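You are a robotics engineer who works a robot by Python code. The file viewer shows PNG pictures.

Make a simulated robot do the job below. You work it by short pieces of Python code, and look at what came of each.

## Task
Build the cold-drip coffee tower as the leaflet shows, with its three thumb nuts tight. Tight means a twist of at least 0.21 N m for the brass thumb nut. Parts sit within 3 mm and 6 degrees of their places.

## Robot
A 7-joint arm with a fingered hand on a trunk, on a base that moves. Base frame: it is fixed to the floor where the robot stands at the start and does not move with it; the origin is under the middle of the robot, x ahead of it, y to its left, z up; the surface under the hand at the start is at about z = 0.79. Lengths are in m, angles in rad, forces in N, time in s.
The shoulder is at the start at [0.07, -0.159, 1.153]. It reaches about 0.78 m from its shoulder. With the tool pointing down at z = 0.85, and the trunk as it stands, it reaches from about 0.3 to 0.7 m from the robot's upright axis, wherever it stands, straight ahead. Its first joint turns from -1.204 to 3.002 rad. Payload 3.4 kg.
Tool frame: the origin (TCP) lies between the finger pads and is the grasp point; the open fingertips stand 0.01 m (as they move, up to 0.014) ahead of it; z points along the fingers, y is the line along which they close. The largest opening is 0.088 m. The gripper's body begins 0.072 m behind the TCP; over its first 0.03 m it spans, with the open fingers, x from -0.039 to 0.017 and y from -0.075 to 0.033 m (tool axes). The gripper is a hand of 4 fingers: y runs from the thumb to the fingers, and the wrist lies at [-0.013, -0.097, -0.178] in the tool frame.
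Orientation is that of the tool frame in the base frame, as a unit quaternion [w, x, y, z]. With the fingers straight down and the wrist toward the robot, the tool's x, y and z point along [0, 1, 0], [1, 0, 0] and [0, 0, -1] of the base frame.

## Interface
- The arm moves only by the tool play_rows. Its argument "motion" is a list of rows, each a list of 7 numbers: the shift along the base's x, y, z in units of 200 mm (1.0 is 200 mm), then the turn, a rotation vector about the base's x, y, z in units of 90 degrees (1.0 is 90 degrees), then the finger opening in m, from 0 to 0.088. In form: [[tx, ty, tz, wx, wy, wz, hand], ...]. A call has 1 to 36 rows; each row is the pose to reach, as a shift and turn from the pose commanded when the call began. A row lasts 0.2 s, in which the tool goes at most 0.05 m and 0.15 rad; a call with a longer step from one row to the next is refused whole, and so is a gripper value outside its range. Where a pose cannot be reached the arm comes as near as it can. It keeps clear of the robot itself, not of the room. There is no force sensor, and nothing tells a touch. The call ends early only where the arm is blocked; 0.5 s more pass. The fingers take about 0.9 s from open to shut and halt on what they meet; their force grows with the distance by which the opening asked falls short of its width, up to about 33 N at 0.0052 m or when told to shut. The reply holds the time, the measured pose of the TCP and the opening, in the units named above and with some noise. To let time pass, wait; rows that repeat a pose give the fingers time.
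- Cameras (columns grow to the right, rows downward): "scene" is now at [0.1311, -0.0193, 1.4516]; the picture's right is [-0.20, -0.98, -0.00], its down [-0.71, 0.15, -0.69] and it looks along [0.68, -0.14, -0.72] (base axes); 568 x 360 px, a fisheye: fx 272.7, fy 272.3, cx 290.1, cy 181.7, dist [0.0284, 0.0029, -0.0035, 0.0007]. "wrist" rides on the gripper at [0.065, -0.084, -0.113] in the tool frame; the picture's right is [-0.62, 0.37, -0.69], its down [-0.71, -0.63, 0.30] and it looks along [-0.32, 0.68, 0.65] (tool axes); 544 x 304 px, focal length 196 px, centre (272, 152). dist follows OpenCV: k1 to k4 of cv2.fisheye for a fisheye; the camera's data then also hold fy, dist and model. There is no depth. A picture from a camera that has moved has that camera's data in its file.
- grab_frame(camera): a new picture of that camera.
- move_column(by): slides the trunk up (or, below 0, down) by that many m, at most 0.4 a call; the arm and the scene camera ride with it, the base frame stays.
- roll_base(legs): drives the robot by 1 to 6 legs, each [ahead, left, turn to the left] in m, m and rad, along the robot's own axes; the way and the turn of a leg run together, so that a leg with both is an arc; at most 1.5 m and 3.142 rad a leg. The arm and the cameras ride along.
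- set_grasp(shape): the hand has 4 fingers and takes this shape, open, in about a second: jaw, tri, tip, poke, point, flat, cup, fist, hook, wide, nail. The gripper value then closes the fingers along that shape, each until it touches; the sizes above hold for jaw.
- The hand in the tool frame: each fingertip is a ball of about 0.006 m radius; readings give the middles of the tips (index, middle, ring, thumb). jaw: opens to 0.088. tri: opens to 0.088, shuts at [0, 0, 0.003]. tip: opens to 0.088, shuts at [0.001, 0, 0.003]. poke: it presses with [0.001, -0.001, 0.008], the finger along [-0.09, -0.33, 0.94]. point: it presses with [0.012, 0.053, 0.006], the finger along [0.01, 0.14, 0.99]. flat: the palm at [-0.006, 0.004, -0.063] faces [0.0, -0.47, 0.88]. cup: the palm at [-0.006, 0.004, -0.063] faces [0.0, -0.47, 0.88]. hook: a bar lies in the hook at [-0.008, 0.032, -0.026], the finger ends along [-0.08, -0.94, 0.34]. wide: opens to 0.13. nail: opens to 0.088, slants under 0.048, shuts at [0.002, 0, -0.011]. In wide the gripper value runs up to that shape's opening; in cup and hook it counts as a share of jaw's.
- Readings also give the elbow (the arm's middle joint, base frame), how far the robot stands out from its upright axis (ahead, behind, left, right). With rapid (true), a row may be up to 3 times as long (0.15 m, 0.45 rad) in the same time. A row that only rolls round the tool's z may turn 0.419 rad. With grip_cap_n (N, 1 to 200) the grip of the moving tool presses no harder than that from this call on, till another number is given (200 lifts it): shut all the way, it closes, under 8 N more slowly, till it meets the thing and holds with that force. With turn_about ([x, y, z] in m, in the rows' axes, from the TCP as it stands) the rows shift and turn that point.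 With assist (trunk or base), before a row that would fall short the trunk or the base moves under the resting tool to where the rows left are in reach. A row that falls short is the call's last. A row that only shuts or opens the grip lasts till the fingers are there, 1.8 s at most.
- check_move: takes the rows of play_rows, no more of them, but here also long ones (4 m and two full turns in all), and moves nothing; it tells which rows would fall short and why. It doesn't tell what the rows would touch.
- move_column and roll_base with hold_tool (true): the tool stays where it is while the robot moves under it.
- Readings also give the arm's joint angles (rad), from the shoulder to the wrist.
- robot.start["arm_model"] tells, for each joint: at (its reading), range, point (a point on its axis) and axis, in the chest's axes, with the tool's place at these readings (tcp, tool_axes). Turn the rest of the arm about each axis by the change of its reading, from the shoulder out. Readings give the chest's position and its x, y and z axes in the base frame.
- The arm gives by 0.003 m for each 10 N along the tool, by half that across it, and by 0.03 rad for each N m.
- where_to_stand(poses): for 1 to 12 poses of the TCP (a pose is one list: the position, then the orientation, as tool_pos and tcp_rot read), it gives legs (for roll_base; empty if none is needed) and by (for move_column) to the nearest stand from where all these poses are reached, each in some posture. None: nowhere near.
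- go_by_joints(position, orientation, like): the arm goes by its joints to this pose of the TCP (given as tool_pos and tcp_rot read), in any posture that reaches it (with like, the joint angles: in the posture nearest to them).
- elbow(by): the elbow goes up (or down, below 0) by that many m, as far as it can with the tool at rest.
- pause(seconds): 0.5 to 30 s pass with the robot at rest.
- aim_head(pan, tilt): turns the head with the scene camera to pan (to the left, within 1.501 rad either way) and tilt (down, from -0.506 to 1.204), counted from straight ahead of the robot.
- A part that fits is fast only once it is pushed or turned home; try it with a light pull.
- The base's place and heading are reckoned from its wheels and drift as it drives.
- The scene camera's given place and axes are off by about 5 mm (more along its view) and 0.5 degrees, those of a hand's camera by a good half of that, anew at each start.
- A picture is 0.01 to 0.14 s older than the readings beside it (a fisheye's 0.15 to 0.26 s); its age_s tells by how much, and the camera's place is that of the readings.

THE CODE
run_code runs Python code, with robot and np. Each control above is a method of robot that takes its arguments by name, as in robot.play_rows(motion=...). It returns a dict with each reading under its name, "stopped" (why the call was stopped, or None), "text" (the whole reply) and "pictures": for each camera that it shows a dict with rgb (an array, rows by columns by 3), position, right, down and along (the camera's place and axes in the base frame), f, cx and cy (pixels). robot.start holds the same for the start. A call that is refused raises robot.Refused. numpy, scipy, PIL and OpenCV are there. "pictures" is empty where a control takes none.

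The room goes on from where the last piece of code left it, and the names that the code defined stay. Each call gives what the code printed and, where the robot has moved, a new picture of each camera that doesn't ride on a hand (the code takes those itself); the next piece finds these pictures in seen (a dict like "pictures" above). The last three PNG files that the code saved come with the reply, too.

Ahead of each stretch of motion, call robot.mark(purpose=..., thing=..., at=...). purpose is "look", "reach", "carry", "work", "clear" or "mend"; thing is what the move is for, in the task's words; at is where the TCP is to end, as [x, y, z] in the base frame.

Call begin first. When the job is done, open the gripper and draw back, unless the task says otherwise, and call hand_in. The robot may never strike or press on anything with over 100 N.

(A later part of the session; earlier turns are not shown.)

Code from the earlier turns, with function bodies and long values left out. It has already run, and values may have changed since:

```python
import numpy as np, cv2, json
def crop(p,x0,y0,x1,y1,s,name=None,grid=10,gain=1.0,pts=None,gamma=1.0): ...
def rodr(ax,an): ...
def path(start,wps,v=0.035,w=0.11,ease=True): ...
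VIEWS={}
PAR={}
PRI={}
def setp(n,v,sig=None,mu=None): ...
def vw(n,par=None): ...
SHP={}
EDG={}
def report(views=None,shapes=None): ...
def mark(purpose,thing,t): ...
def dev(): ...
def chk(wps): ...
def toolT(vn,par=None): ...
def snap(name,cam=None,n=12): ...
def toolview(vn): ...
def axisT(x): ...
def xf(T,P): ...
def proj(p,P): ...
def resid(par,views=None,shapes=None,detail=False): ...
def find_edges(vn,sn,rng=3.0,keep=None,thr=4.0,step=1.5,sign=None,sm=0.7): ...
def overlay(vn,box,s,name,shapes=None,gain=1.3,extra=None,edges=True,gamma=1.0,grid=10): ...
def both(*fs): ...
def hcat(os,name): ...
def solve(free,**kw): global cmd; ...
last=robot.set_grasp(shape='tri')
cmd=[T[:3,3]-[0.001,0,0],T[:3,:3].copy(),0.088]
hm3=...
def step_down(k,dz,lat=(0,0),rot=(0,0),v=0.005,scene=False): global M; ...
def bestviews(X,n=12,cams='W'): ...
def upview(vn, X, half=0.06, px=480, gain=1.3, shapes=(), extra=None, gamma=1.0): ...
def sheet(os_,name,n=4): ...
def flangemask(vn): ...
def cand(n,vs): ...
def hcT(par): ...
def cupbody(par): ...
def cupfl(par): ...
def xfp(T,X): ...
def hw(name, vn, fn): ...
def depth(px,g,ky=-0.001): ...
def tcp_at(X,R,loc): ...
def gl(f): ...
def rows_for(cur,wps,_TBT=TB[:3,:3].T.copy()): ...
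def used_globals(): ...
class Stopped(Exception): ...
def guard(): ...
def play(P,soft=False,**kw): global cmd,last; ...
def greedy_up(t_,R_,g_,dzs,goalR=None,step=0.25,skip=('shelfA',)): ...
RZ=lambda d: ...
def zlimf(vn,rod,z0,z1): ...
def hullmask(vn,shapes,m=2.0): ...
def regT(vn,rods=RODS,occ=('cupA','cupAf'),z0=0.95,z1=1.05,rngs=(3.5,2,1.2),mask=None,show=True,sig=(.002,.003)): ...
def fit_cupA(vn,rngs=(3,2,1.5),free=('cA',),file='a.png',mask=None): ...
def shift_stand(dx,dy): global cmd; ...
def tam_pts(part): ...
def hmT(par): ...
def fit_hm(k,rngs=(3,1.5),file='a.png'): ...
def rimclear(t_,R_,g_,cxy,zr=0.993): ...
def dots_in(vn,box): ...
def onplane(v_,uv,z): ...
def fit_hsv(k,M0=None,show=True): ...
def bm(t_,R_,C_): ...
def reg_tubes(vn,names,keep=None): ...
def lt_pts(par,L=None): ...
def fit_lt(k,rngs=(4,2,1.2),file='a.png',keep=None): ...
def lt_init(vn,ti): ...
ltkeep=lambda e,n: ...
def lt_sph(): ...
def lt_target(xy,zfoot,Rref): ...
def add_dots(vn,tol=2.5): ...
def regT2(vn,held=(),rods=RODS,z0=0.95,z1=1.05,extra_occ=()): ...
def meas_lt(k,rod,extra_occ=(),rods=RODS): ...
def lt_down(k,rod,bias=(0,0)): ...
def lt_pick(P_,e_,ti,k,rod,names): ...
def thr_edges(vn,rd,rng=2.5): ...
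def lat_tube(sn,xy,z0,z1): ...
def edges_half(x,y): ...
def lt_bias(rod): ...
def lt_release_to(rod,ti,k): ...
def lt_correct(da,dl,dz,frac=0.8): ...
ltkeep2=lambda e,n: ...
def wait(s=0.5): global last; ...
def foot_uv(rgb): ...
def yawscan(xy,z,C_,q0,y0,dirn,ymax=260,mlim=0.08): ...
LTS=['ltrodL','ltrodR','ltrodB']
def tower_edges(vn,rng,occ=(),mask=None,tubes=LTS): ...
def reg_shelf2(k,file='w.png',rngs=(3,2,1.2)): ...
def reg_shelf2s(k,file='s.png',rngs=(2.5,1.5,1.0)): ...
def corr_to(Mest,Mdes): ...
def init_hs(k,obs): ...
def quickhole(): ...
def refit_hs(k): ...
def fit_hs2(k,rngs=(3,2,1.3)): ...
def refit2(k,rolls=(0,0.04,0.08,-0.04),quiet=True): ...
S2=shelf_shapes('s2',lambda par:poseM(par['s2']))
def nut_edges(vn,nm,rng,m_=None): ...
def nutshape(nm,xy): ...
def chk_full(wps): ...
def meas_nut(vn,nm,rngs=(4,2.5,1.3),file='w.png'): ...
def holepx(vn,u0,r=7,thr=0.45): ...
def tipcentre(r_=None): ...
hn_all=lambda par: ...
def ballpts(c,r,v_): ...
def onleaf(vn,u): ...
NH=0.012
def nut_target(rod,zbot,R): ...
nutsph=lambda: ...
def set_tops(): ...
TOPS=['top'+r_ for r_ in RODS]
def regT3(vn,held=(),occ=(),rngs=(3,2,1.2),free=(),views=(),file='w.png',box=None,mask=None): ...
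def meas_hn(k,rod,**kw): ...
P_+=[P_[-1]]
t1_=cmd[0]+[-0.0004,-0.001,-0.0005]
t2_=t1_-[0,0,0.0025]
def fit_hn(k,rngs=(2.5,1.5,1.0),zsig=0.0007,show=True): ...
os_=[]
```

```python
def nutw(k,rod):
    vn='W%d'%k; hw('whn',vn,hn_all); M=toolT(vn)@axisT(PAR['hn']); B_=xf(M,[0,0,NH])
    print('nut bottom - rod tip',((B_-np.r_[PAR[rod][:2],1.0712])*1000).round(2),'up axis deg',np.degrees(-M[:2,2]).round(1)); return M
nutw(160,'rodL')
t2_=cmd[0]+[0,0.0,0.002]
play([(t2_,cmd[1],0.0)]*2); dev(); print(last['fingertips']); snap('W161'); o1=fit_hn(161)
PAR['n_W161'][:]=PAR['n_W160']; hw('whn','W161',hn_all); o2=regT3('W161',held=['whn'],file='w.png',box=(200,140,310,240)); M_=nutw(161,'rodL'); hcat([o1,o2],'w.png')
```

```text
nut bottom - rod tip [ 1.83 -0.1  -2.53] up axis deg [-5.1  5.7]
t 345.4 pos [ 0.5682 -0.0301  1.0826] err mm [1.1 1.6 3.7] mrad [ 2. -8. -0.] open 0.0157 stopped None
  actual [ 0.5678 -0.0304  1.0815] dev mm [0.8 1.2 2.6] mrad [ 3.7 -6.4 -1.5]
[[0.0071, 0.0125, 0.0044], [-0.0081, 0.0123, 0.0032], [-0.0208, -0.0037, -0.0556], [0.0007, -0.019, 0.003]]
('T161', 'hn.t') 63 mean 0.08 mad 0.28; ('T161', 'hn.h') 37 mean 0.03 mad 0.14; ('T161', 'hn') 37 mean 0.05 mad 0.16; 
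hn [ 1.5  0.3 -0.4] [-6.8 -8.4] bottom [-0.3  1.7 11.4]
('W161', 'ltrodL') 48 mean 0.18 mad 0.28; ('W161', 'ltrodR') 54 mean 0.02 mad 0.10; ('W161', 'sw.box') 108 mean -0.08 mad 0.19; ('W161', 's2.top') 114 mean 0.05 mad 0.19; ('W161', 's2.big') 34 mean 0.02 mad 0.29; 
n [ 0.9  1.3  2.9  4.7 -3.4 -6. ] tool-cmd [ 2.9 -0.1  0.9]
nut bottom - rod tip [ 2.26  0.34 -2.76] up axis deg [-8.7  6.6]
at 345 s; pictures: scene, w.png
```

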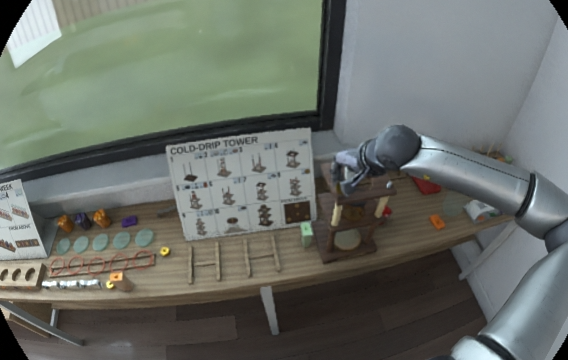

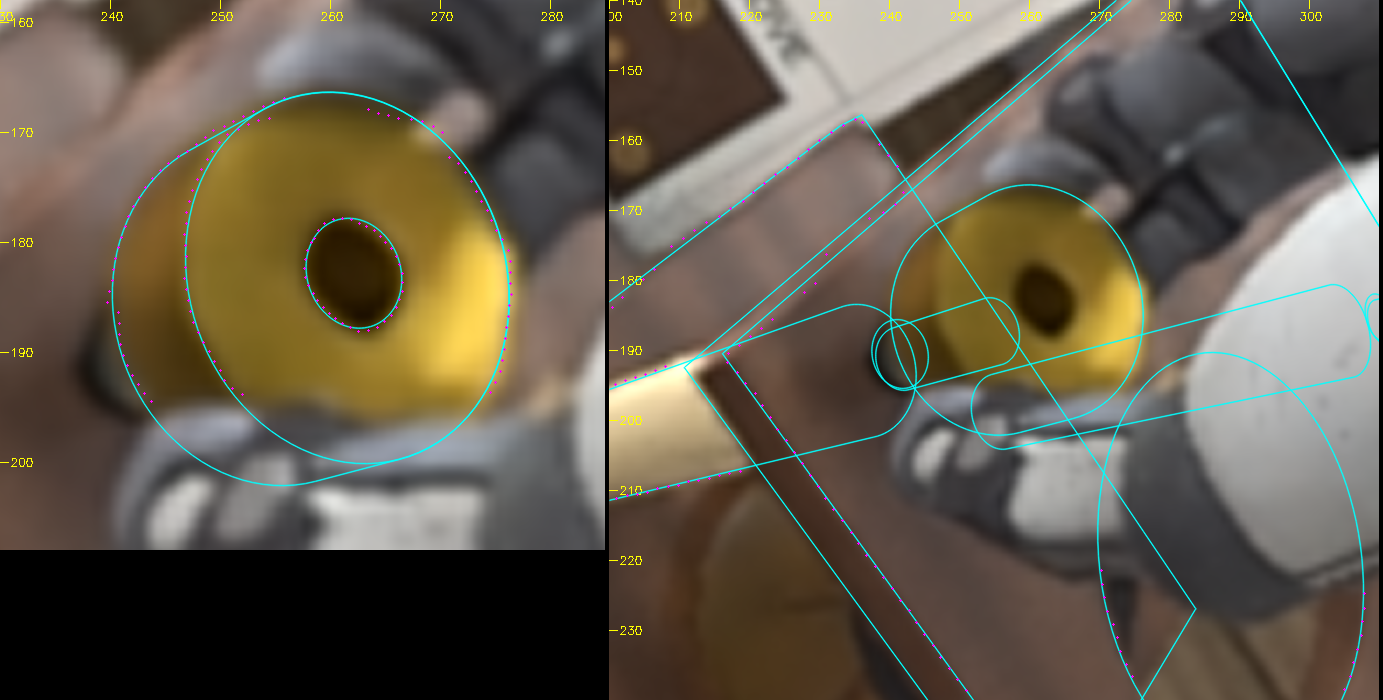

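```python
hn161=PAR['hn'].copy(); os_=[]
for NH in (0.011,0.012,0.013):
    print('NH',NH)
    for k_,z_ in ((156,0.0111-NH),(157,0.0111-NH),(161,0.0111-NH-0.0005)):
        PAR['hn'][:]=hn161 if k_==161 else [0.0012,-0.0007,0,0,0]; PAR['hn'][2]=z_
        o=fit_hn(k_,zsig=0.0002)
        if NH==0.012: os_.append(o)
NH=0.012; hcat(os_,'a.png'); PAR['hn'][:]=hn161
```

```text
NH 0.011
('T156', 'hn.t') 42 mean 0.10 mad 0.35; ('T156', 'hn.h') 35 mean -0.15 mad 0.26; ('T156', 'hn') 34 mean 0.13 mad 0.14; 
hn [ 0.4 -0.5  0.1] [ 3.5 -1.3] bottom [ 0.1 -1.2 11. ]
('T157', 'hn.t') 47 mean 0.09 mad 0.16; ('T157', 'hn.h') 36 mean -0.13 mad 0.14; ('T157', 'hn') 35 mean 0.15 mad 0.15; 
hn [ 0.8 -0.1 -0.1] [ 0.2 -3.2] bottom [ 0.2 -0.2 10.9]
('T161', 'hn.t') 63 mean 0.12 mad 0.26; ('T161', 'hn.h') 37 mean 0.00 mad 0.14; ('T161', 'hn') 36 mean 0.12 mad 0.15; 
hn [ 1.6  0.1 -0.5] [-6. -8.] bottom [ 0.   1.3 10.3]
NH 0.012
('T156', 'hn.t') 36 mean 0.02 mad 0.32; ('T156', 'hn.h') 35 mean -0.10 mad 0.12; ('T156', 'hn') 36 mean -0.15 mad 0.15; 
hn [ 0.6 -0.9 -0.7] [ 1.3 -0.4] bottom [ 0.5 -1.1 11.3]
('T157', 'hn.t') 47 mean 0.03 mad 0.10; ('T157', 'hn.h') 36 mean -0.15 mad 0.15; ('T157', 'hn') 36 mean -0.01 mad 0.10; 
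hn [ 1.1 -0.6 -0.8] [ 0.5 -3.8] bottom [ 0.3 -0.7 11.1]
('T161', 'hn.t') 63 mean 0.04 mad 0.21; ('T161', 'hn.h') 37 mean 0.02 mad 0.16; ('T161', 'hn') 36 mean 0.03 mad 0.17; 
hn [ 1.9 -0.4 -1.3] [-6.  -8.6] bottom [ 0.1  0.9 10.5]
NH 0.013
('T156', 'hn.t') 29 mean 0.02 mad 0.17; ('T156', 'hn.h') 36 mean -0.12 mad 0.14; ('T156', 'hn') 37 mean -0.16 mad 0.20; 
hn [ 0.9 -1.3 -1.7] [ 1.4 -2.3] bottom [ 0.4 -1.6 11.3]
('T157', 'hn.t') 48 mean -0.10 mad 0.19; ('T157', 'hn.h') 36 mean -0.18 mad 0.18; ('T157', 'hn') 37 mean -0.21 mad 0.23; 
hn [ 1.4 -1.  -1.6] [ 0.8 -4.6] bottom [ 0.3 -1.2 11.3]
('T161', 'hn.t') 62 mean -0.05 mad 0.20; ('T161', 'hn.h') 38 mean -0.02 mad 0.12; ('T161', 'hn') 35 mean -0.02 mad 0.21; 
hn [ 2.3 -1.  -2.2] [-5.9 -9.5] bottom [ 0.2  0.4 10.5]
at 345 s; pictures: a.png
```

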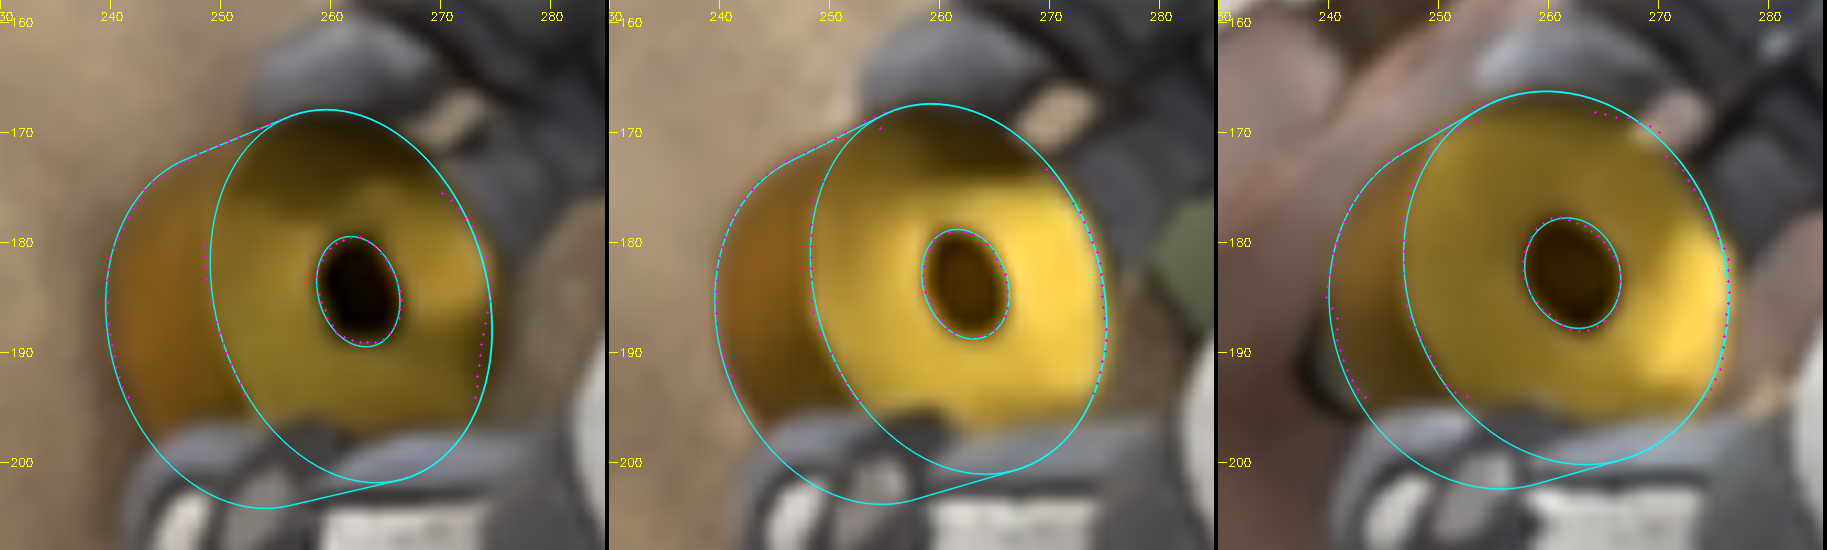

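```python
def toolK(vn):
    # registered tool pose, slid along the line of sight till its height is that of the arm's own readings
    T_=toolT(vn); par=dict(PAR); par['n_'+vn]=np.zeros(6); Tk=toolT(vn,par); los=T_[:3,3]-vw(vn)['position']; los/=np.linalg.norm(los)
    s_=(Tk[2,3]-T_[2,3])/los[2]; T2=T_.copy(); T2[:3,3]+=s_*los; return T2,s_
def nutK(k,rod):
    vn='W%d'%k; T_,s_=toolK(vn); M=T_@axisT(PAR['hn']); B_=xf(M,[0,0,NH])
    print('slide %.1f'%(s_*1000),'nut bottom - rod tip',((B_-np.r_[PAR[rod][:2],1.0712])*1000).round(2),'up axis deg',np.degrees(-M[:2,2]).round(1),'tool-cmd',((T_[:3,3]-VIEWS[vn]['cmd'][0])*1000).round(1)); return M,T_
PAR['hn'][:]=[0.0019,-0.0004,-0.0013,np.radians(-6),np.radians(-8.6)]
M_,T_=nutK(161,'rodL')
def upright(R):
    d_=R@axisT(PAR['hn'])[:3,2]; ax_=np.cross(d_,[0,0,-1.]); s_=np.linalg.norm(ax_); return rodr(ax_/s_,np.arcsin(s_))@R
R_=upright(cmd[1]); off_=np.array([0.0008,0.0003,0.0015])
t_=nut_target('rodL',1.0712+0.0025,R_)-off_; print(t_,t_-cmd[0])
wp_=[(cmd[0]+[0,0,0.003],cmd[1],0.0),(t_,R_,0.0)]
mark('mend','first brass thumb nut',t_); print(chk(wp_))
P_=path(cmd,wp_,0.003,0.06); P_+=[P_[-1]]; play(P_,grip_cap_n=13); dev(); print(last['fingertips'],last['joint angles'])
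snap('W162'); snap('S162'); o1=fit_hn(162,zsig=0.0002)
PAR['n_W162'][:]=PAR['n_W161']; hw('whn','W162',hn_all); o2=regT3('W162',held=['whn'],file='w.png',box=(180,120,320,260)); M_,T_=nutK(162,'rodL'); hcat([o1,o2],'w.png')
```

```text
slide -2.4 nut bottom - rod tip [-0.14  1.23 -0.16] up axis deg [-7.9  6.9] tool-cmd [1.4 0.6 2.6]
[ 0.56929174 -0.03389327  1.08259646] [ 0.00220568 -0.00222303  0.00369646]
every row is in reach
t 347.0 pos [ 0.5691 -0.034   1.0844] err mm [-0.2 -0.1  1.8] mrad [-2.  1. -3.] open 0.0144 stopped None
  actual [ 0.5695 -0.0346  1.0833] dev mm [ 0.2 -0.7  0.7] mrad [-2.3  1.6 -3.5]
[[0.0071, 0.0125, 0.0044], [-0.0081, 0.0123, 0.0032], [-0.0208, -0.0037, -0.0556], [0.0003, -0.019, 0.0027]] [2.346, 1.152, 0.831, 1.883, 1.738, 0.927, -2.665]
('T162', 'hn.t') 70 mean -0.25 mad 0.25; ('T162', 'hn.h') 37 mean 0.12 mad 0.12; ('T162', 'hn') 34 mean -0.00 mad 0.31; 
hn [ 1.6 -0.3 -1.1] [-1.  -9.3] bottom [-0.3 -0.1 10.8]
('W162', 'ltrodL') 28 mean 0.02 mad 0.15; ('W162', 'ltrodR') 36 mean 0.15 mad 0.15; ('W162', 'sw.box') 100 mean 0.04 mad 0.24; ('W162', 's2.top') 117 mean 0.02 mad 0.22; ('W162', 's2.big') 39 mean -0.11 mad 0.23; 
n [ 1.2  0.5  3.8  2.1 -3.1 -7.8] tool-cmd [ 3.  -1.8 -1.8]
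slide -3.0 nut bottom - rod tip [-0.31 -2.16  1.49] up axis deg [5. 2.] tool-cmd [ 1.4 -1.2  0.7]
at 347 s; pictures: scene, w.png
```

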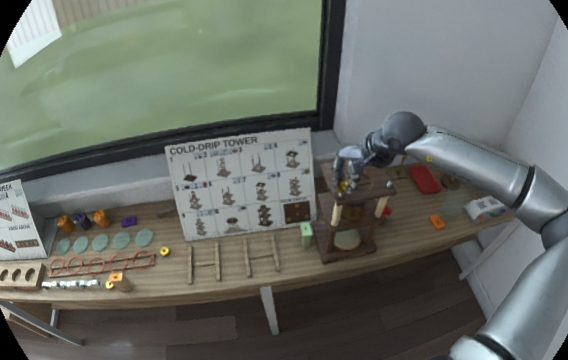

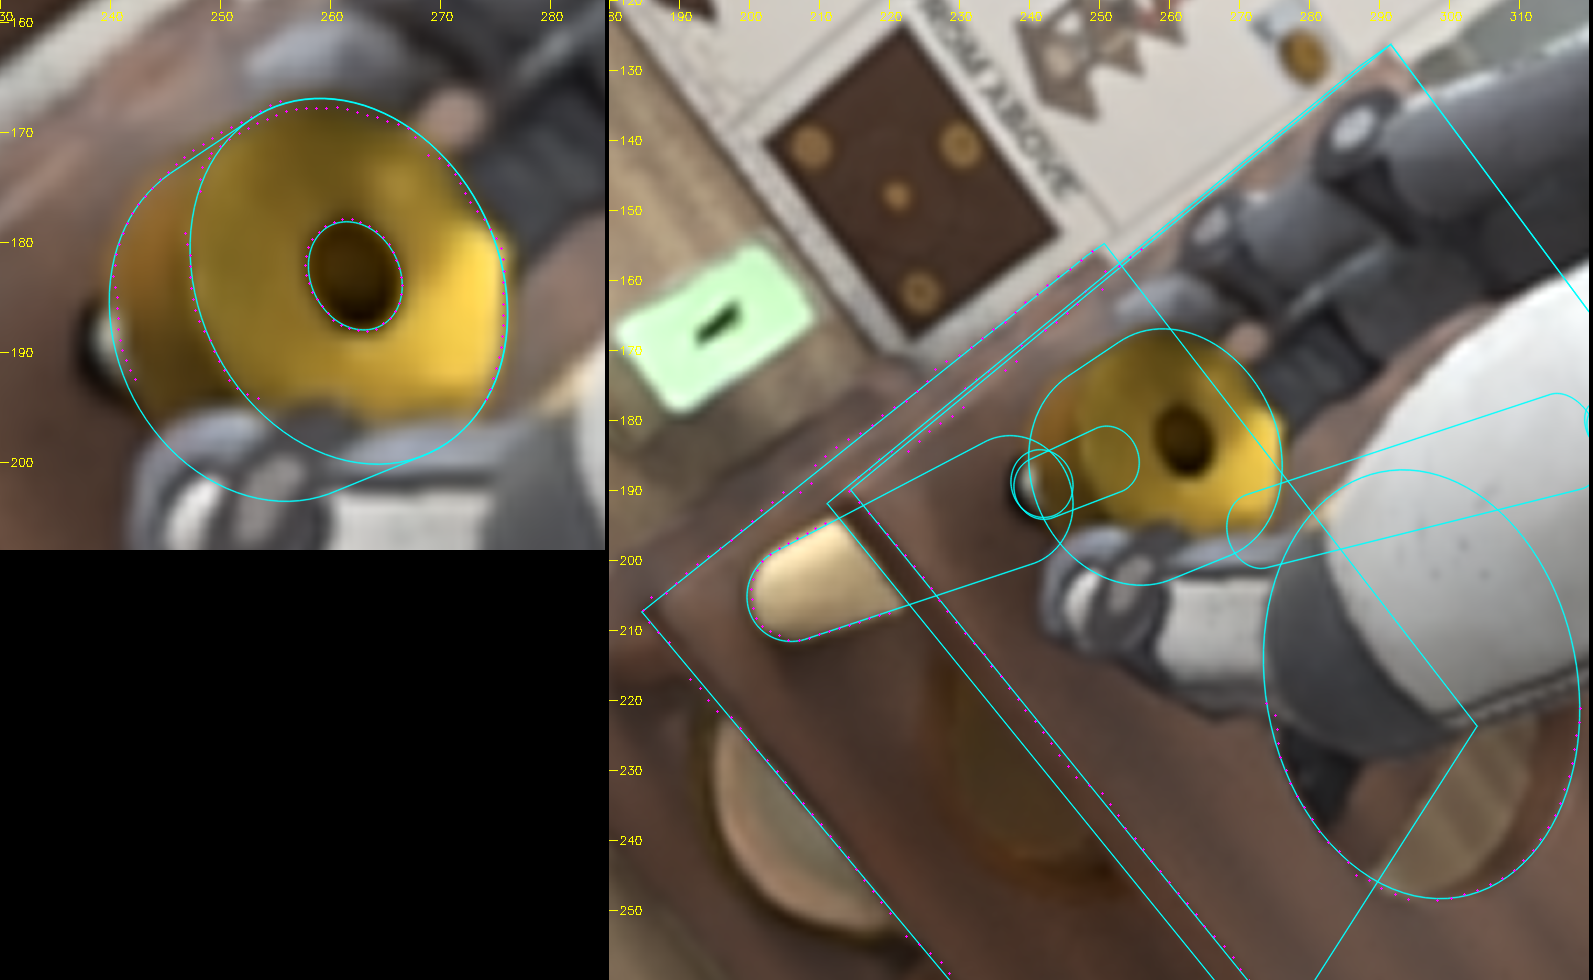

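```python
def poly12(z,r,ph,n=12):
    a=ph+np.arange(n)*2*np.pi/n; return np.c_[r*np.cos(a),r*np.sin(a),np.full(n,z)]
setp('hnp',[0.0],[10.]); setp('hnr',[0.0138],[.0005])
SHP['hp']=(['hn','hnp','hnr'],lambda par:xf(axisT(par['hn']),np.r_[poly12(0,par['hnr'][0],par['hnp'][0]),poly12(NH,par['hnr'][0],par['hnp'][0])]))
SHP['hp.t']=(['hn','hnp','hnr'],lambda par:xf(axisT(par['hn']),poly12(0,par['hnr'][0],par['hnp'][0])))
def fit_hp(k,phases=np.arange(4)*np.pi/24,show=True,freer=False,z=None):
    tv=toolview('W%d'%k); p0=PAR['hn'].copy(); res=[]
    if z is not None: p0[2]=z
    for ph in phases:
        PAR['hn'][:]=p0; PAR['hnp'][:]=ph
        for q in list(EDG):
            if q[1].startswith(('hn','hp')): EDG.pop(q)
        PRI['hn']=(np.array([0.001,-0.001,p0[2],0,0]),np.array([.002,.002,0.0002,.2,.2]))
        for rng in (2,1.5,1.0):
            find_edges(tv,'hp.t',rng,sign=(-1,-1,0.8),thr=6,step=1.0,keep=lambda e,n:e[:,1]<194.5)
            find_edges(tv,'hn.h',min(rng,1.5),sign=(1,1,0),thr=10,step=0.8,sm=0.3)
            find_edges(tv,'hp',rng,sign=(-0.5,-0.3,1.5),thr=5,step=1.0,keep=lambda e,n:(e[:,1]<194.5)&(n[:,0]<-0.3))
            solve(['hn','hnp']+(['hnr'] if freer else []),views=[tv],shapes=['hp','hp.t','hn.h'],show=False)
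        r_=np.concatenate(list(resid(PAR,[tv],['hp','hp.t']).values())); res.append((np.sqrt(np.mean(np.minimum(r_**2,4))),PAR['hn'].copy(),PAR['hnp'].copy(),PAR['hnr'].copy(),dict((q,EDG[q]) for q in EDG if q[0]==tv)))
    res.sort(key=lambda r:r[0]); PAR['hn'][:],PAR['hnp'][:],PAR['hnr'][:]=res[0][1:4]; EDG.update(res[0][4])
    if show:
        for r in res[:2]: print(k,round(r[0],2),'hn',(r[1][:3]*1000).round(1),np.degrees(r[1][3:]).round(1),'ph',(np.degrees(r[2])%30).round(1),'r',(r[3]*1000).round(2),'bottom',(xf(axisT(r[1]),[0,0,NH])*1000).round(1))
    return overlay(tv,(230,158,285,208),11,None,shapes=['hp','hp.t','hn.h'],gain=1.4)
os_=[]
for k_,p_ in ((156,[0.0006,-0.0009,-0.0009,0,0]),(157,[0.0011,-0.0006,-0.0009,0,-0.05]),(158,[0.0011,-0.0006,-0.0009,0,-0.05]),(160,[0.0018,-0.0004,-0.0013,-0.06,-0.15]),(161,[0.0018,-0.0004,-0.0013,-0.06,-0.15]),(162,[0.0018,-0.0004,-0.0013,-0.06,-0.15])):
    PAR['hn'][:]=p_; os_.append(fit_hp(k_,freer=True))
sheet(os_,'a.png',n=3)
```

```text
156 0.49 hn [ 0.7 -1.  -0.9] [-2.   1.8] ph [9.9] r [13.24] bottom [ 1.1 -0.6 11.1]
156 0.53 hn [ 0.7 -1.  -0.9] [-1.8  1.7] ph [7.] r [13.22] bottom [ 1.  -0.6 11.1]
157 0.31 hn [ 1.1 -0.5 -0.8] [ 0.2 -3.7] ph [6.1] r [13.71] bottom [ 0.3 -0.6 11.1]
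157 0.32 hn [ 1.1 -0.6 -0.8] [ 0.1 -3.4] ph [6.1] r [13.67] bottom [ 0.4 -0.6 11.1]
158 0.4 hn [ 1.1 -0.7 -0.8] [-1.3 -3.6] ph [8.7] r [13.33] bottom [ 0.4 -0.4 11.1]
158 0.5 hn [ 1.1 -0.7 -0.8] [-1.3 -3.6] ph [5.9] r [13.35] bottom [ 0.4 -0.4 11.1]
160 0.57 hn [ 1.6 -0.3 -1.3] [-4.9 -6.8] ph [28.7] r [13.65] bottom [ 0.2  0.7 10.6]
160 0.6 hn [ 1.5 -0.3 -1.3] [-1.9 -7.4] ph [22.4] r [13.78] bottom [-0.   0.  10.6]
161 0.52 hn [ 1.9 -0.4 -1.3] [-6.  -9.1] ph [26.5] r [13.68] bottom [ 0.   0.9 10.5]
161 0.52 hn [ 1.9 -0.4 -1.3] [-4.9 -9.5] ph [22.6] r [13.74] bottom [-0.1  0.6 10.5]
162 0.56 hn [ 1.9 -0.5 -1.3] [-3.9 -8.5] ph [23.8] r [13.28] bottom [ 0.1  0.3 10.6]
162 0.6 hn [ 2.  -0.5 -1.3] [-2.2 -9.8] ph [17.1] r [13.39] bottom [-0.1 -0.  10.5]
at 347 s; pictures: a.png
```

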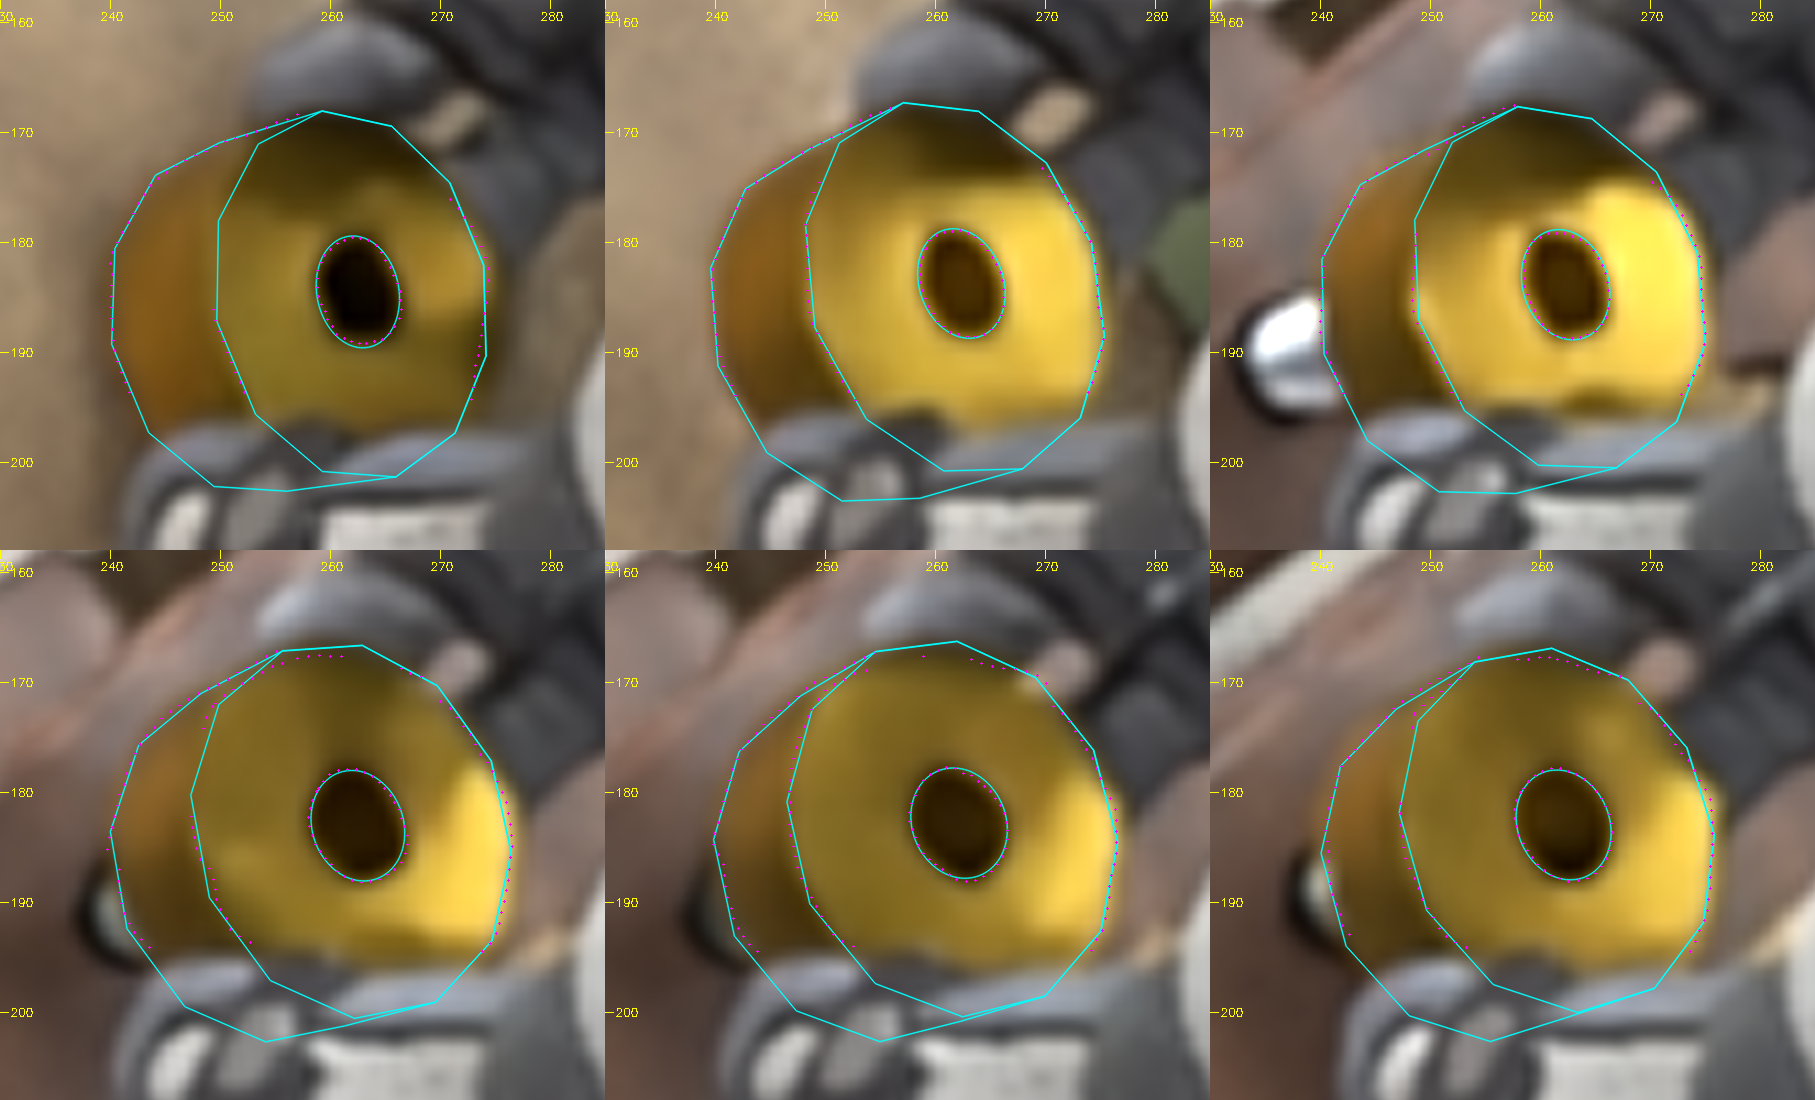

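```python
PAR['hn'][:]=[0.0019,-0.0005,-0.0013,np.radians(-4.2),np.radians(-9)]
M_,T_=nutK(162,'rodL'); off_=T_[:3,3]-cmd[0]
R_=upright(cmd[1]); t1_=nut_target('rodL',1.0712+0.001,R_)-off_; t2_=t1_-[0,0,0.002]; print(t1_-cmd[0])
mark('carry','first brass thumb nut',t2_)
play([(t1_,R_,0.0),(t1_,R_,0.0),(t2_,R_,0.0),(t2_,R_,0.0)]); dev(); print(last['fingertips'])
def look_nut(k,rod,box=(190,130,310,250)):
    vn='W%d'%k; snap(vn); o1=fit_hp(k); PAR['n_'+vn][:]=PAR['n_W%d'%(k-1)]; hw('whn',vn,hn_all); o2=regT3(vn,held=['whn'],file='w.png',box=box); hcat([o1,o2],'w.png'); return nutK(k,rod)
M_,T_=look_nut(163,'rodL')
```

```text
slide -3.0 nut bottom - rod tip [ 0.13 -1.76  1.73] up axis deg [1.9 1. ] tool-cmd [ 1.4 -1.2  0.7]
[-0.00047619  0.00157214 -0.00072601]
t 347.8 pos [ 0.5687 -0.033   1.0825] err mm [-0.1 -0.7  2.6] mrad [-3. -2. -2.] open 0.0145 stopped None
  actual [ 0.5692 -0.0332  1.0822] dev mm [ 0.4 -0.9  2.3] mrad [-2.1 -0.  -3. ]
[[0.0071, 0.0125, 0.0044], [-0.0081, 0.0123, 0.0032], [-0.0208, -0.0037, -0.0556], [0.0003, -0.019, 0.0027]]
163 0.57 hn [ 2.  -0.6 -1.3] [ -5.  -10.8] ph [24.9] r [13.28] bottom [-0.2  0.5 10.4]
163 0.58 hn [ 2.1 -0.6 -1.3] [ -2.2 -11.8] ph [18.9] r [13.28] bottom [-0.3 -0.1 10.4]
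('W163', 'ltrodL') 31 mean -0.12 mad 0.20; ('W163', 'ltrodR') 40 mean 0.16 mad 0.16; ('W163', 'sw.box') 102 mean -0.01 mad 0.26; ('W163', 's2.top') 119 mean 0.02 mad 0.20; ('W163', 's2.big') 41 mean -0.04 mad 0.18; 
n [ 1.4 -0.4  3.5  0.7 -4.6 -8.3] tool-cmd [ 3.4 -1.3  0.4]
slide -2.3 nut bottom - rod tip [0.76 0.08 0.6 ] up axis deg [-1.   1.8] tool-cmd [ 2.1 -0.9  2.3]
at 348 s; pictures: scene, w.png
```

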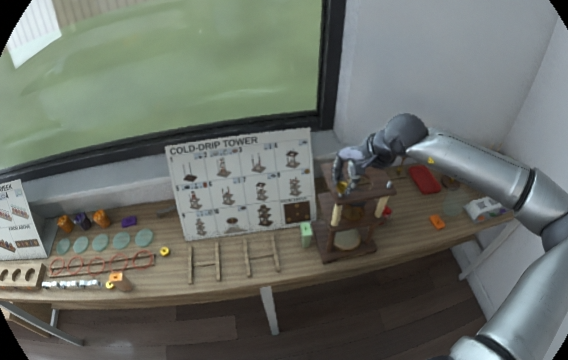

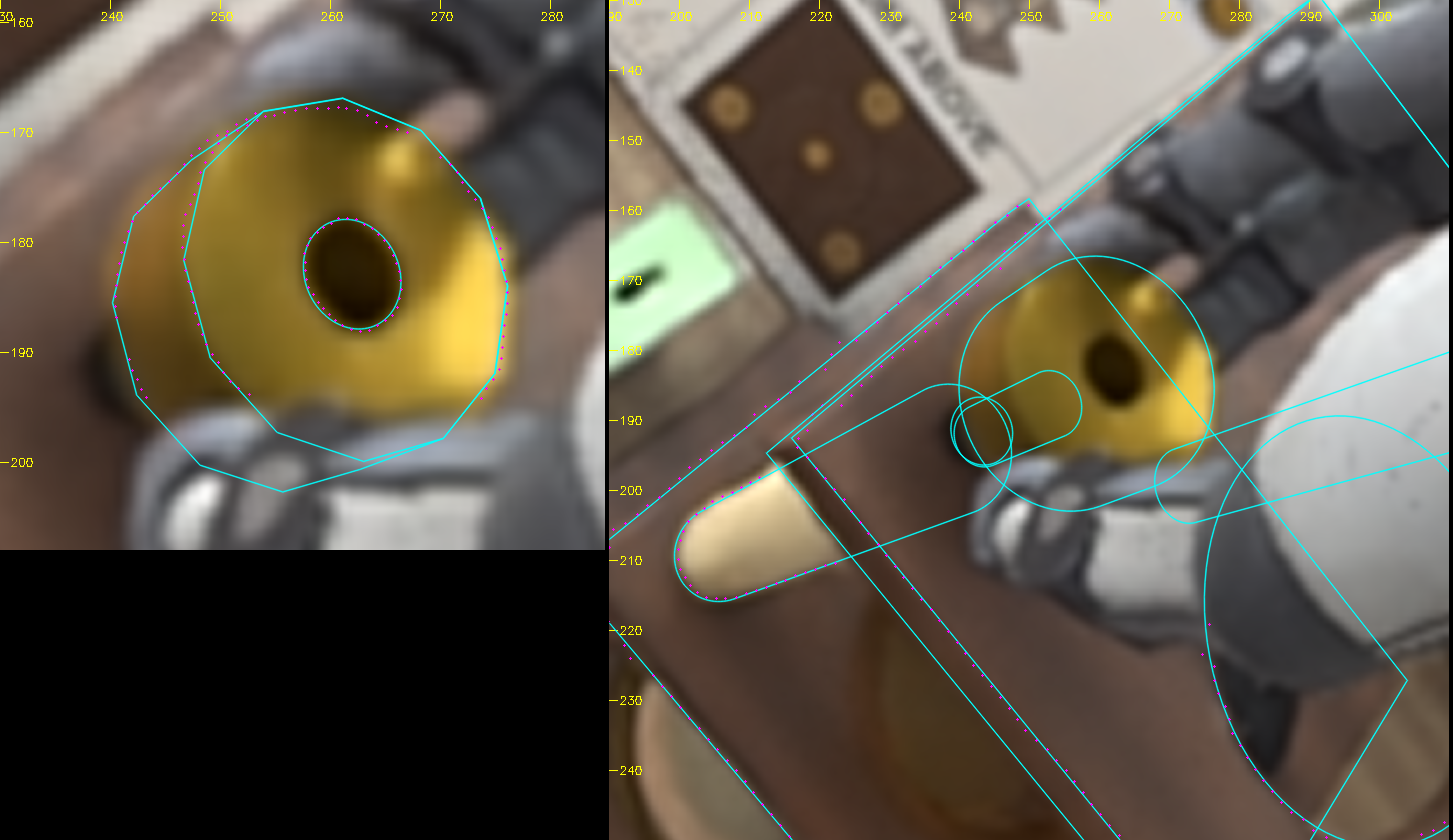

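```python
def turn_rows(piv,deg,dz=0.0,w=0.12,g=0.0,start=None,lat=(0,0)):
    st=start or cmd; n_=max(1,int(np.ceil(abs(np.radians(deg))/w))); out=[]
    for i_ in range(1,n_+1):
        f_=i_/n_; Q=RZ(deg*f_); out.append((piv+Q@(st[0]-piv)+np.array([lat[0],lat[1],dz])*f_,Q@st[1],g))
    return out
piv_=cmd[0]+cmd[1]@xf(axisT(PAR['hn']),[0,0,NH]); print(piv_)
P_=turn_rows(piv_,-70,dz=-0.0003,w=0.13,lat=(-0.0003,0)); print(chk(P_[::2]+[P_[-1]]))
mark('work','first brass thumb nut',P_[-1][0])
play(P_); dev(); print(last['fingertips'],last['joint angles'])
snap('S164'); M_,T_=look_nut(164,'rodL')
```

```text
[ 0.56821174 -0.03097728  1.06951869]
every row is in reach
t 350.3 pos [ 0.5681 -0.033   1.08  ] err mm [ 1.3 -1.   0.4] mrad [ 0.  1. -5.] open 0.0139 stopped None
  actual [ 0.5672 -0.033   1.0798] dev mm [ 0.3 -1.   0.3] mrad [-0.5 -0.5 -5.1]
[[0.007, 0.0131, 0.0037], [-0.0076, 0.0129, 0.0041], [-0.0208, -0.0037, -0.0556], [-0.0018, -0.0178, 0.0033]] [2.398, 0.855, 0.756, 2.018, 1.382, 1.356, -1.045]
164 0.76 hn [ 1.8 -0.5 -1.3] [ -0.9 -12.9] ph [9.3] r [13.28] bottom [-0.9 -0.3 10.4]
164 0.83 hn [ 1.6 -0.5 -1.2] [ -1. -12.] ph [18.4] r [13.28] bottom [-0.9 -0.3 10.5]
('W164', 'ltrodL') 36 mean 0.14 mad 0.24; ('W164', 'sw.box') 68 mean -0.02 mad 0.24; ('W164', 's2.top') 134 mean 0.37 mad 0.41; ('W164', 's2.big') 12 mean -0.31 mad 0.40; 
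n [  5.4  -2.9   2.3  -1.2 -20.7  -5.9] tool-cmd [ 2.1 -4.6  0.9]
slide 0.8 nut bottom - rod tip [-0.43 -3.59 -1.74] up axis deg [ 5.  -1.7] tool-cmd [ 2.1 -5.   0.3]
at 350 s; pictures: scene, w.png
```

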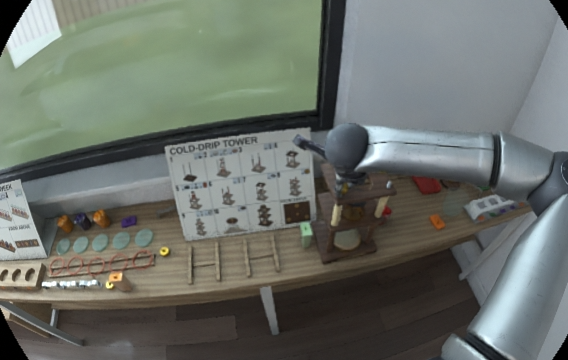

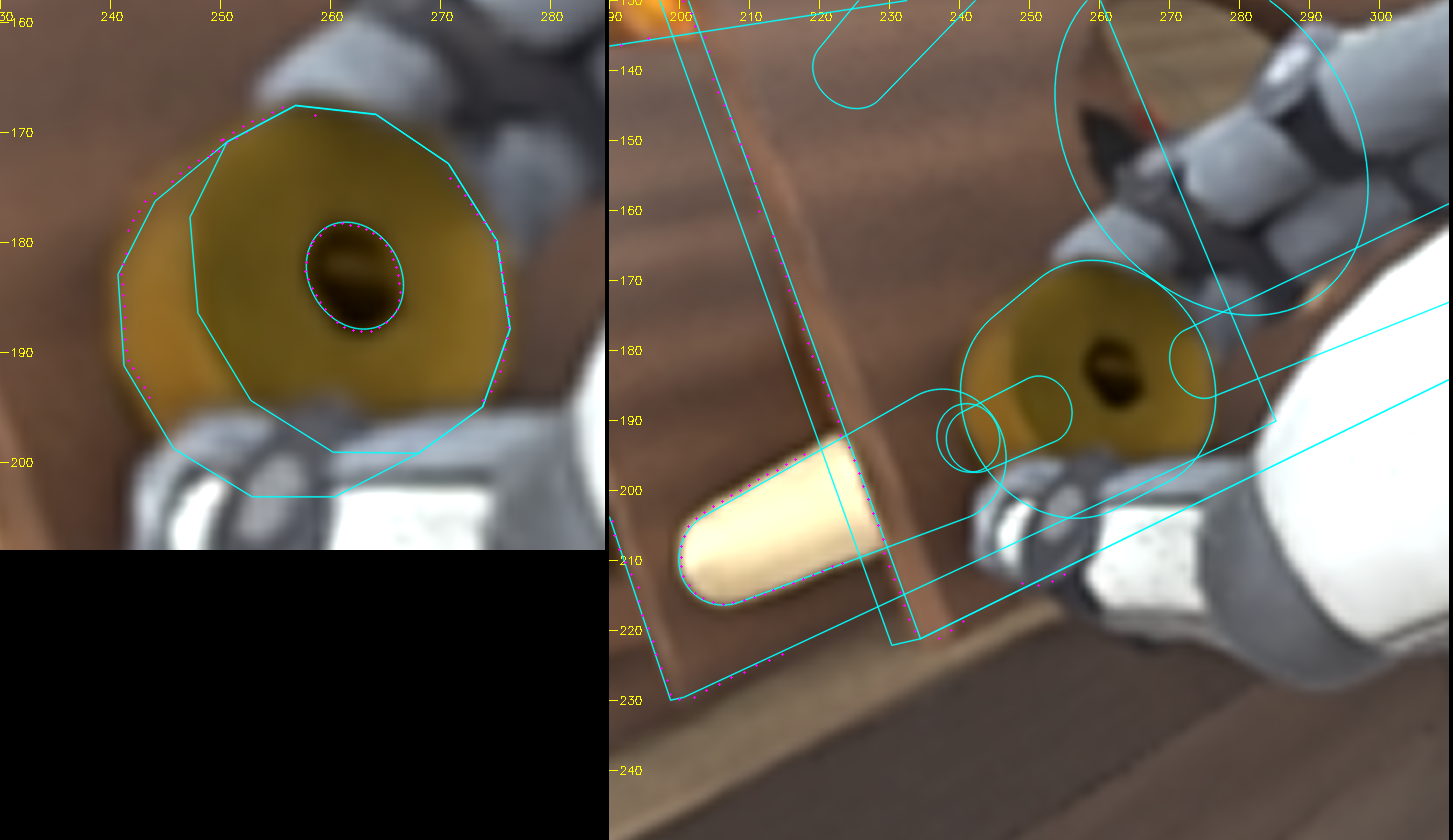

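```python
PAR['n_W164'][:]=[0,0,0,0,0,0]
overlay('W164',(110,20,340,270),5,'a.png',shapes=LTS+TOPS+['sw.box']+S2+['whn'],gain=1.3,edges=False);
s_=proj(vw('S164'),np.r_[PAR['rodL'][:2],1.07]).astype(int)
overlay('S164',(s_[0]-25,s_[1]-25,s_[0]+25,s_[1]+25),18,'s.png',shapes=['rodL','whn','s2.box'],gain=1.5);
```

```text
at 350 s; pictures: a.png, s.png
```

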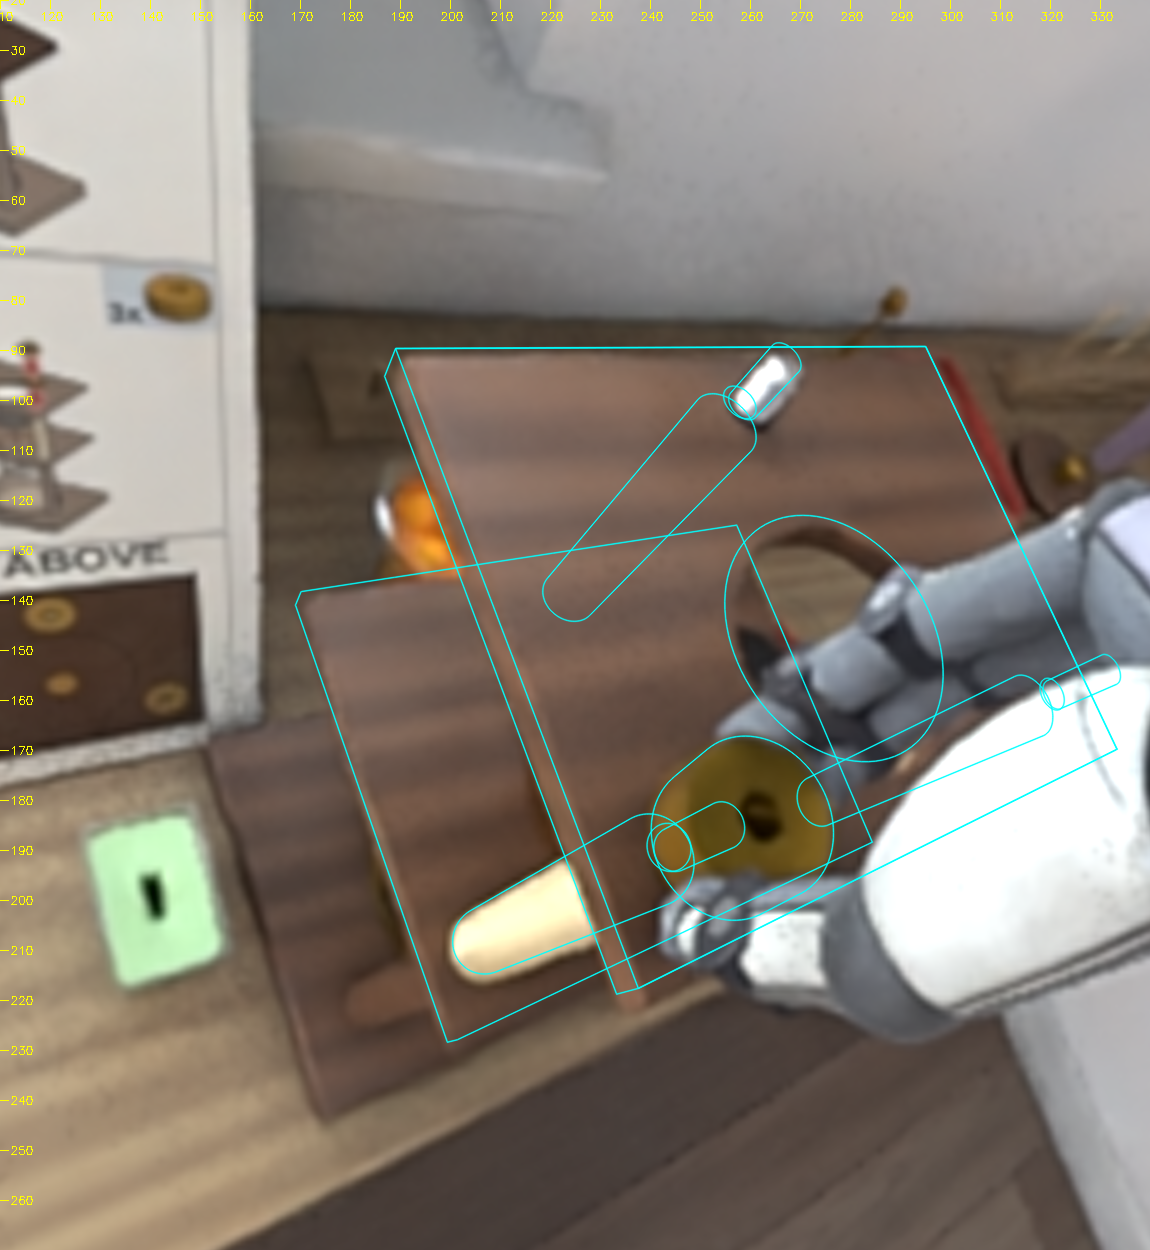

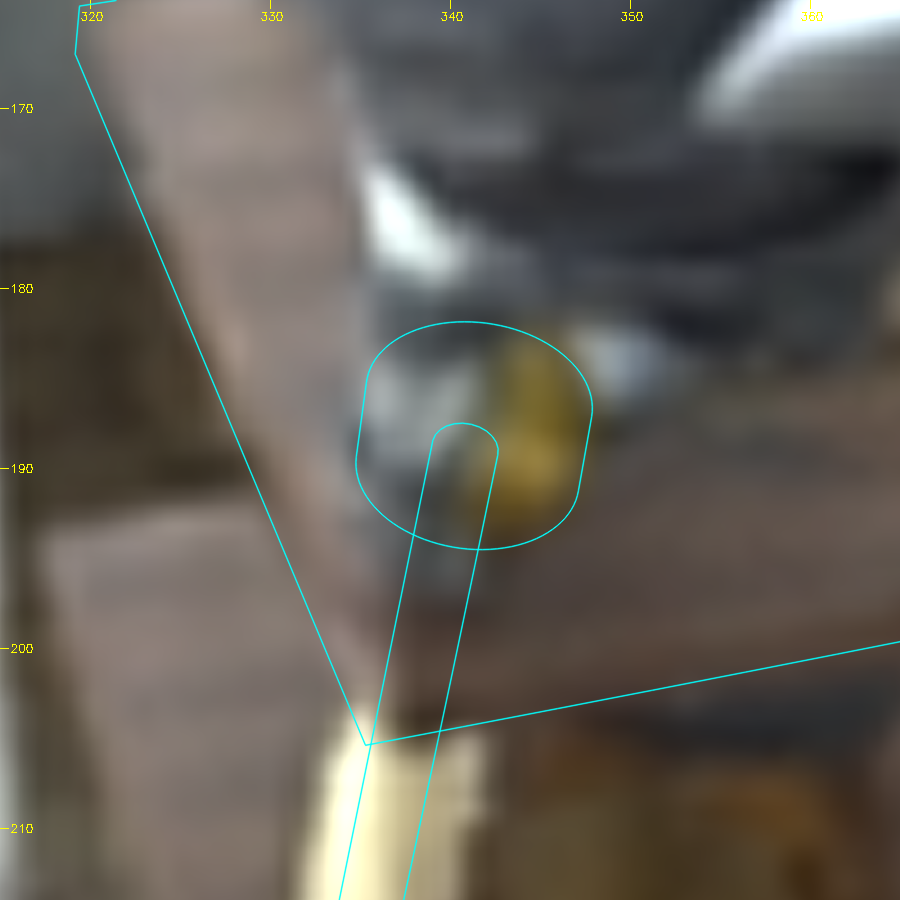

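```python
def regT4(vn,held=(),occ=(),mask=None,file='w.png',box=None,init=None,quiet=False):
    setp('n_'+vn,PAR['n_'+vn],[.002]*3+[.003]*3,mu=[0]*6); held=list(held); occ=list(occ); mask=mask or hm3
    def edges(rng):
        m0=both(mask,hullmask(vn,held+occ,2)) if held+occ else mask
        m_=both(m0,hullmask(vn,['s2.box'],2))
        for t_ in LTS: find_edges(vn,t_,rng,sign=(-1,-0.8,-0.3),thr=6,keep=both(m_,hullmask(vn,[o_ for o_ in LTS if o_!=t_]+(['cupA','cupAf','svA'] if t_=='ltrodB' else []),1.5)),step=2.0)
        find_edges(vn,'sw.box',rng,keep=both(m_,hullmask(vn,LTS+['cupA','cupAf','svA'])),thr=4,step=3.0)
        m1=both(m0,hullmask(vn,TOPS,2))
        for s_ in ('s2.top','s2.box','s2.big'): find_edges(vn,s_,rng,keep=m1,thr=4,step=3.0 if s_!='s2.big' else 1.5)
    res=[]; n0=np.array([0.001,0,0.002,0,0,0]) if init is None else np.array(init)
    for d_ in ((0,0),(2,0),(-2,0),(0,2),(0,-2),(-2,-2),(2,2),(2,-2),(-2,2)):
        PAR['n_'+vn][:]=n0+[d_[0]*0.001,d_[1]*0.001,0,0,0,0]; edges(1.6)
        r_=np.concatenate(list(resid(PAR,[vn],None).values())); res.append((np.sum(np.abs(r_)<2.0),PAR['n_'+vn].copy()))
    res.sort(key=lambda r:-r[0]); out=[]
    for sc,n_ in res[:2]:
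        PAR['n_'+vn][:]=n_
        for rng in (2,1.5,1.1): edges(rng); solve(['n_'+vn],views=[vn],show=False)
        r_=np.concatenate(list(resid(PAR,[vn],None).values())); out.append((np.sum(np.abs(r_)<1.0),PAR['n_'+vn].copy()))
    out.sort(key=lambda r:-r[0]); PAR['n_'+vn][:]=out[0][1]; edges(1.1)
    if not quiet: report(views=[vn])
    print('inl',[o[0] for o in out],'n',(PAR['n_'+vn]*1000).round(1),'tool-cmd',((toolT(vn)[:3,3]-VIEWS[vn]['cmd'][0])*1000).round(1))
    if file: return overlay(vn,box or (150,60,340,270),6,file,shapes=LTS+TOPS+['sw.box']+S2+held+occ,gain=1.3)
import time as _t; t0_=_t.time(); regT4('W164',held=['whn']); M_,T_=nutK(164,'rodL'); nutw(164,'rodL'); print(_t.time()-t0_)
```

```text
('W164', 'ltrodL') 23 mean -0.10 mad 0.27; ('W164', 'sw.box') 47 mean 0.03 mad 0.28; ('W164', 's2.top') 82 mean -0.04 mad 0.35; ('W164', 's2.box') 89 mean 0.03 mad 0.28; ('W164', 's2.big') 32 mean -0.29 mad 0.31; 
inl [np.int64(246), np.int64(244)] n [ -2.6  -1.8   1.    3.2   4.3 -10.5] tool-cmd [ 3.1 -1.  -0.7]
slide -1.2 nut bottom - rod tip [ 0.5   0.9  -1.77] up axis deg [ 5.3 -0.3] tool-cmd [ 3.1 -0.3  0.3]
nut bottom - rod tip [ 0.52  0.22 -2.74] up axis deg [ 5.3 -0.3]
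3.982346773147583
at 350 s; pictures: w.png
```

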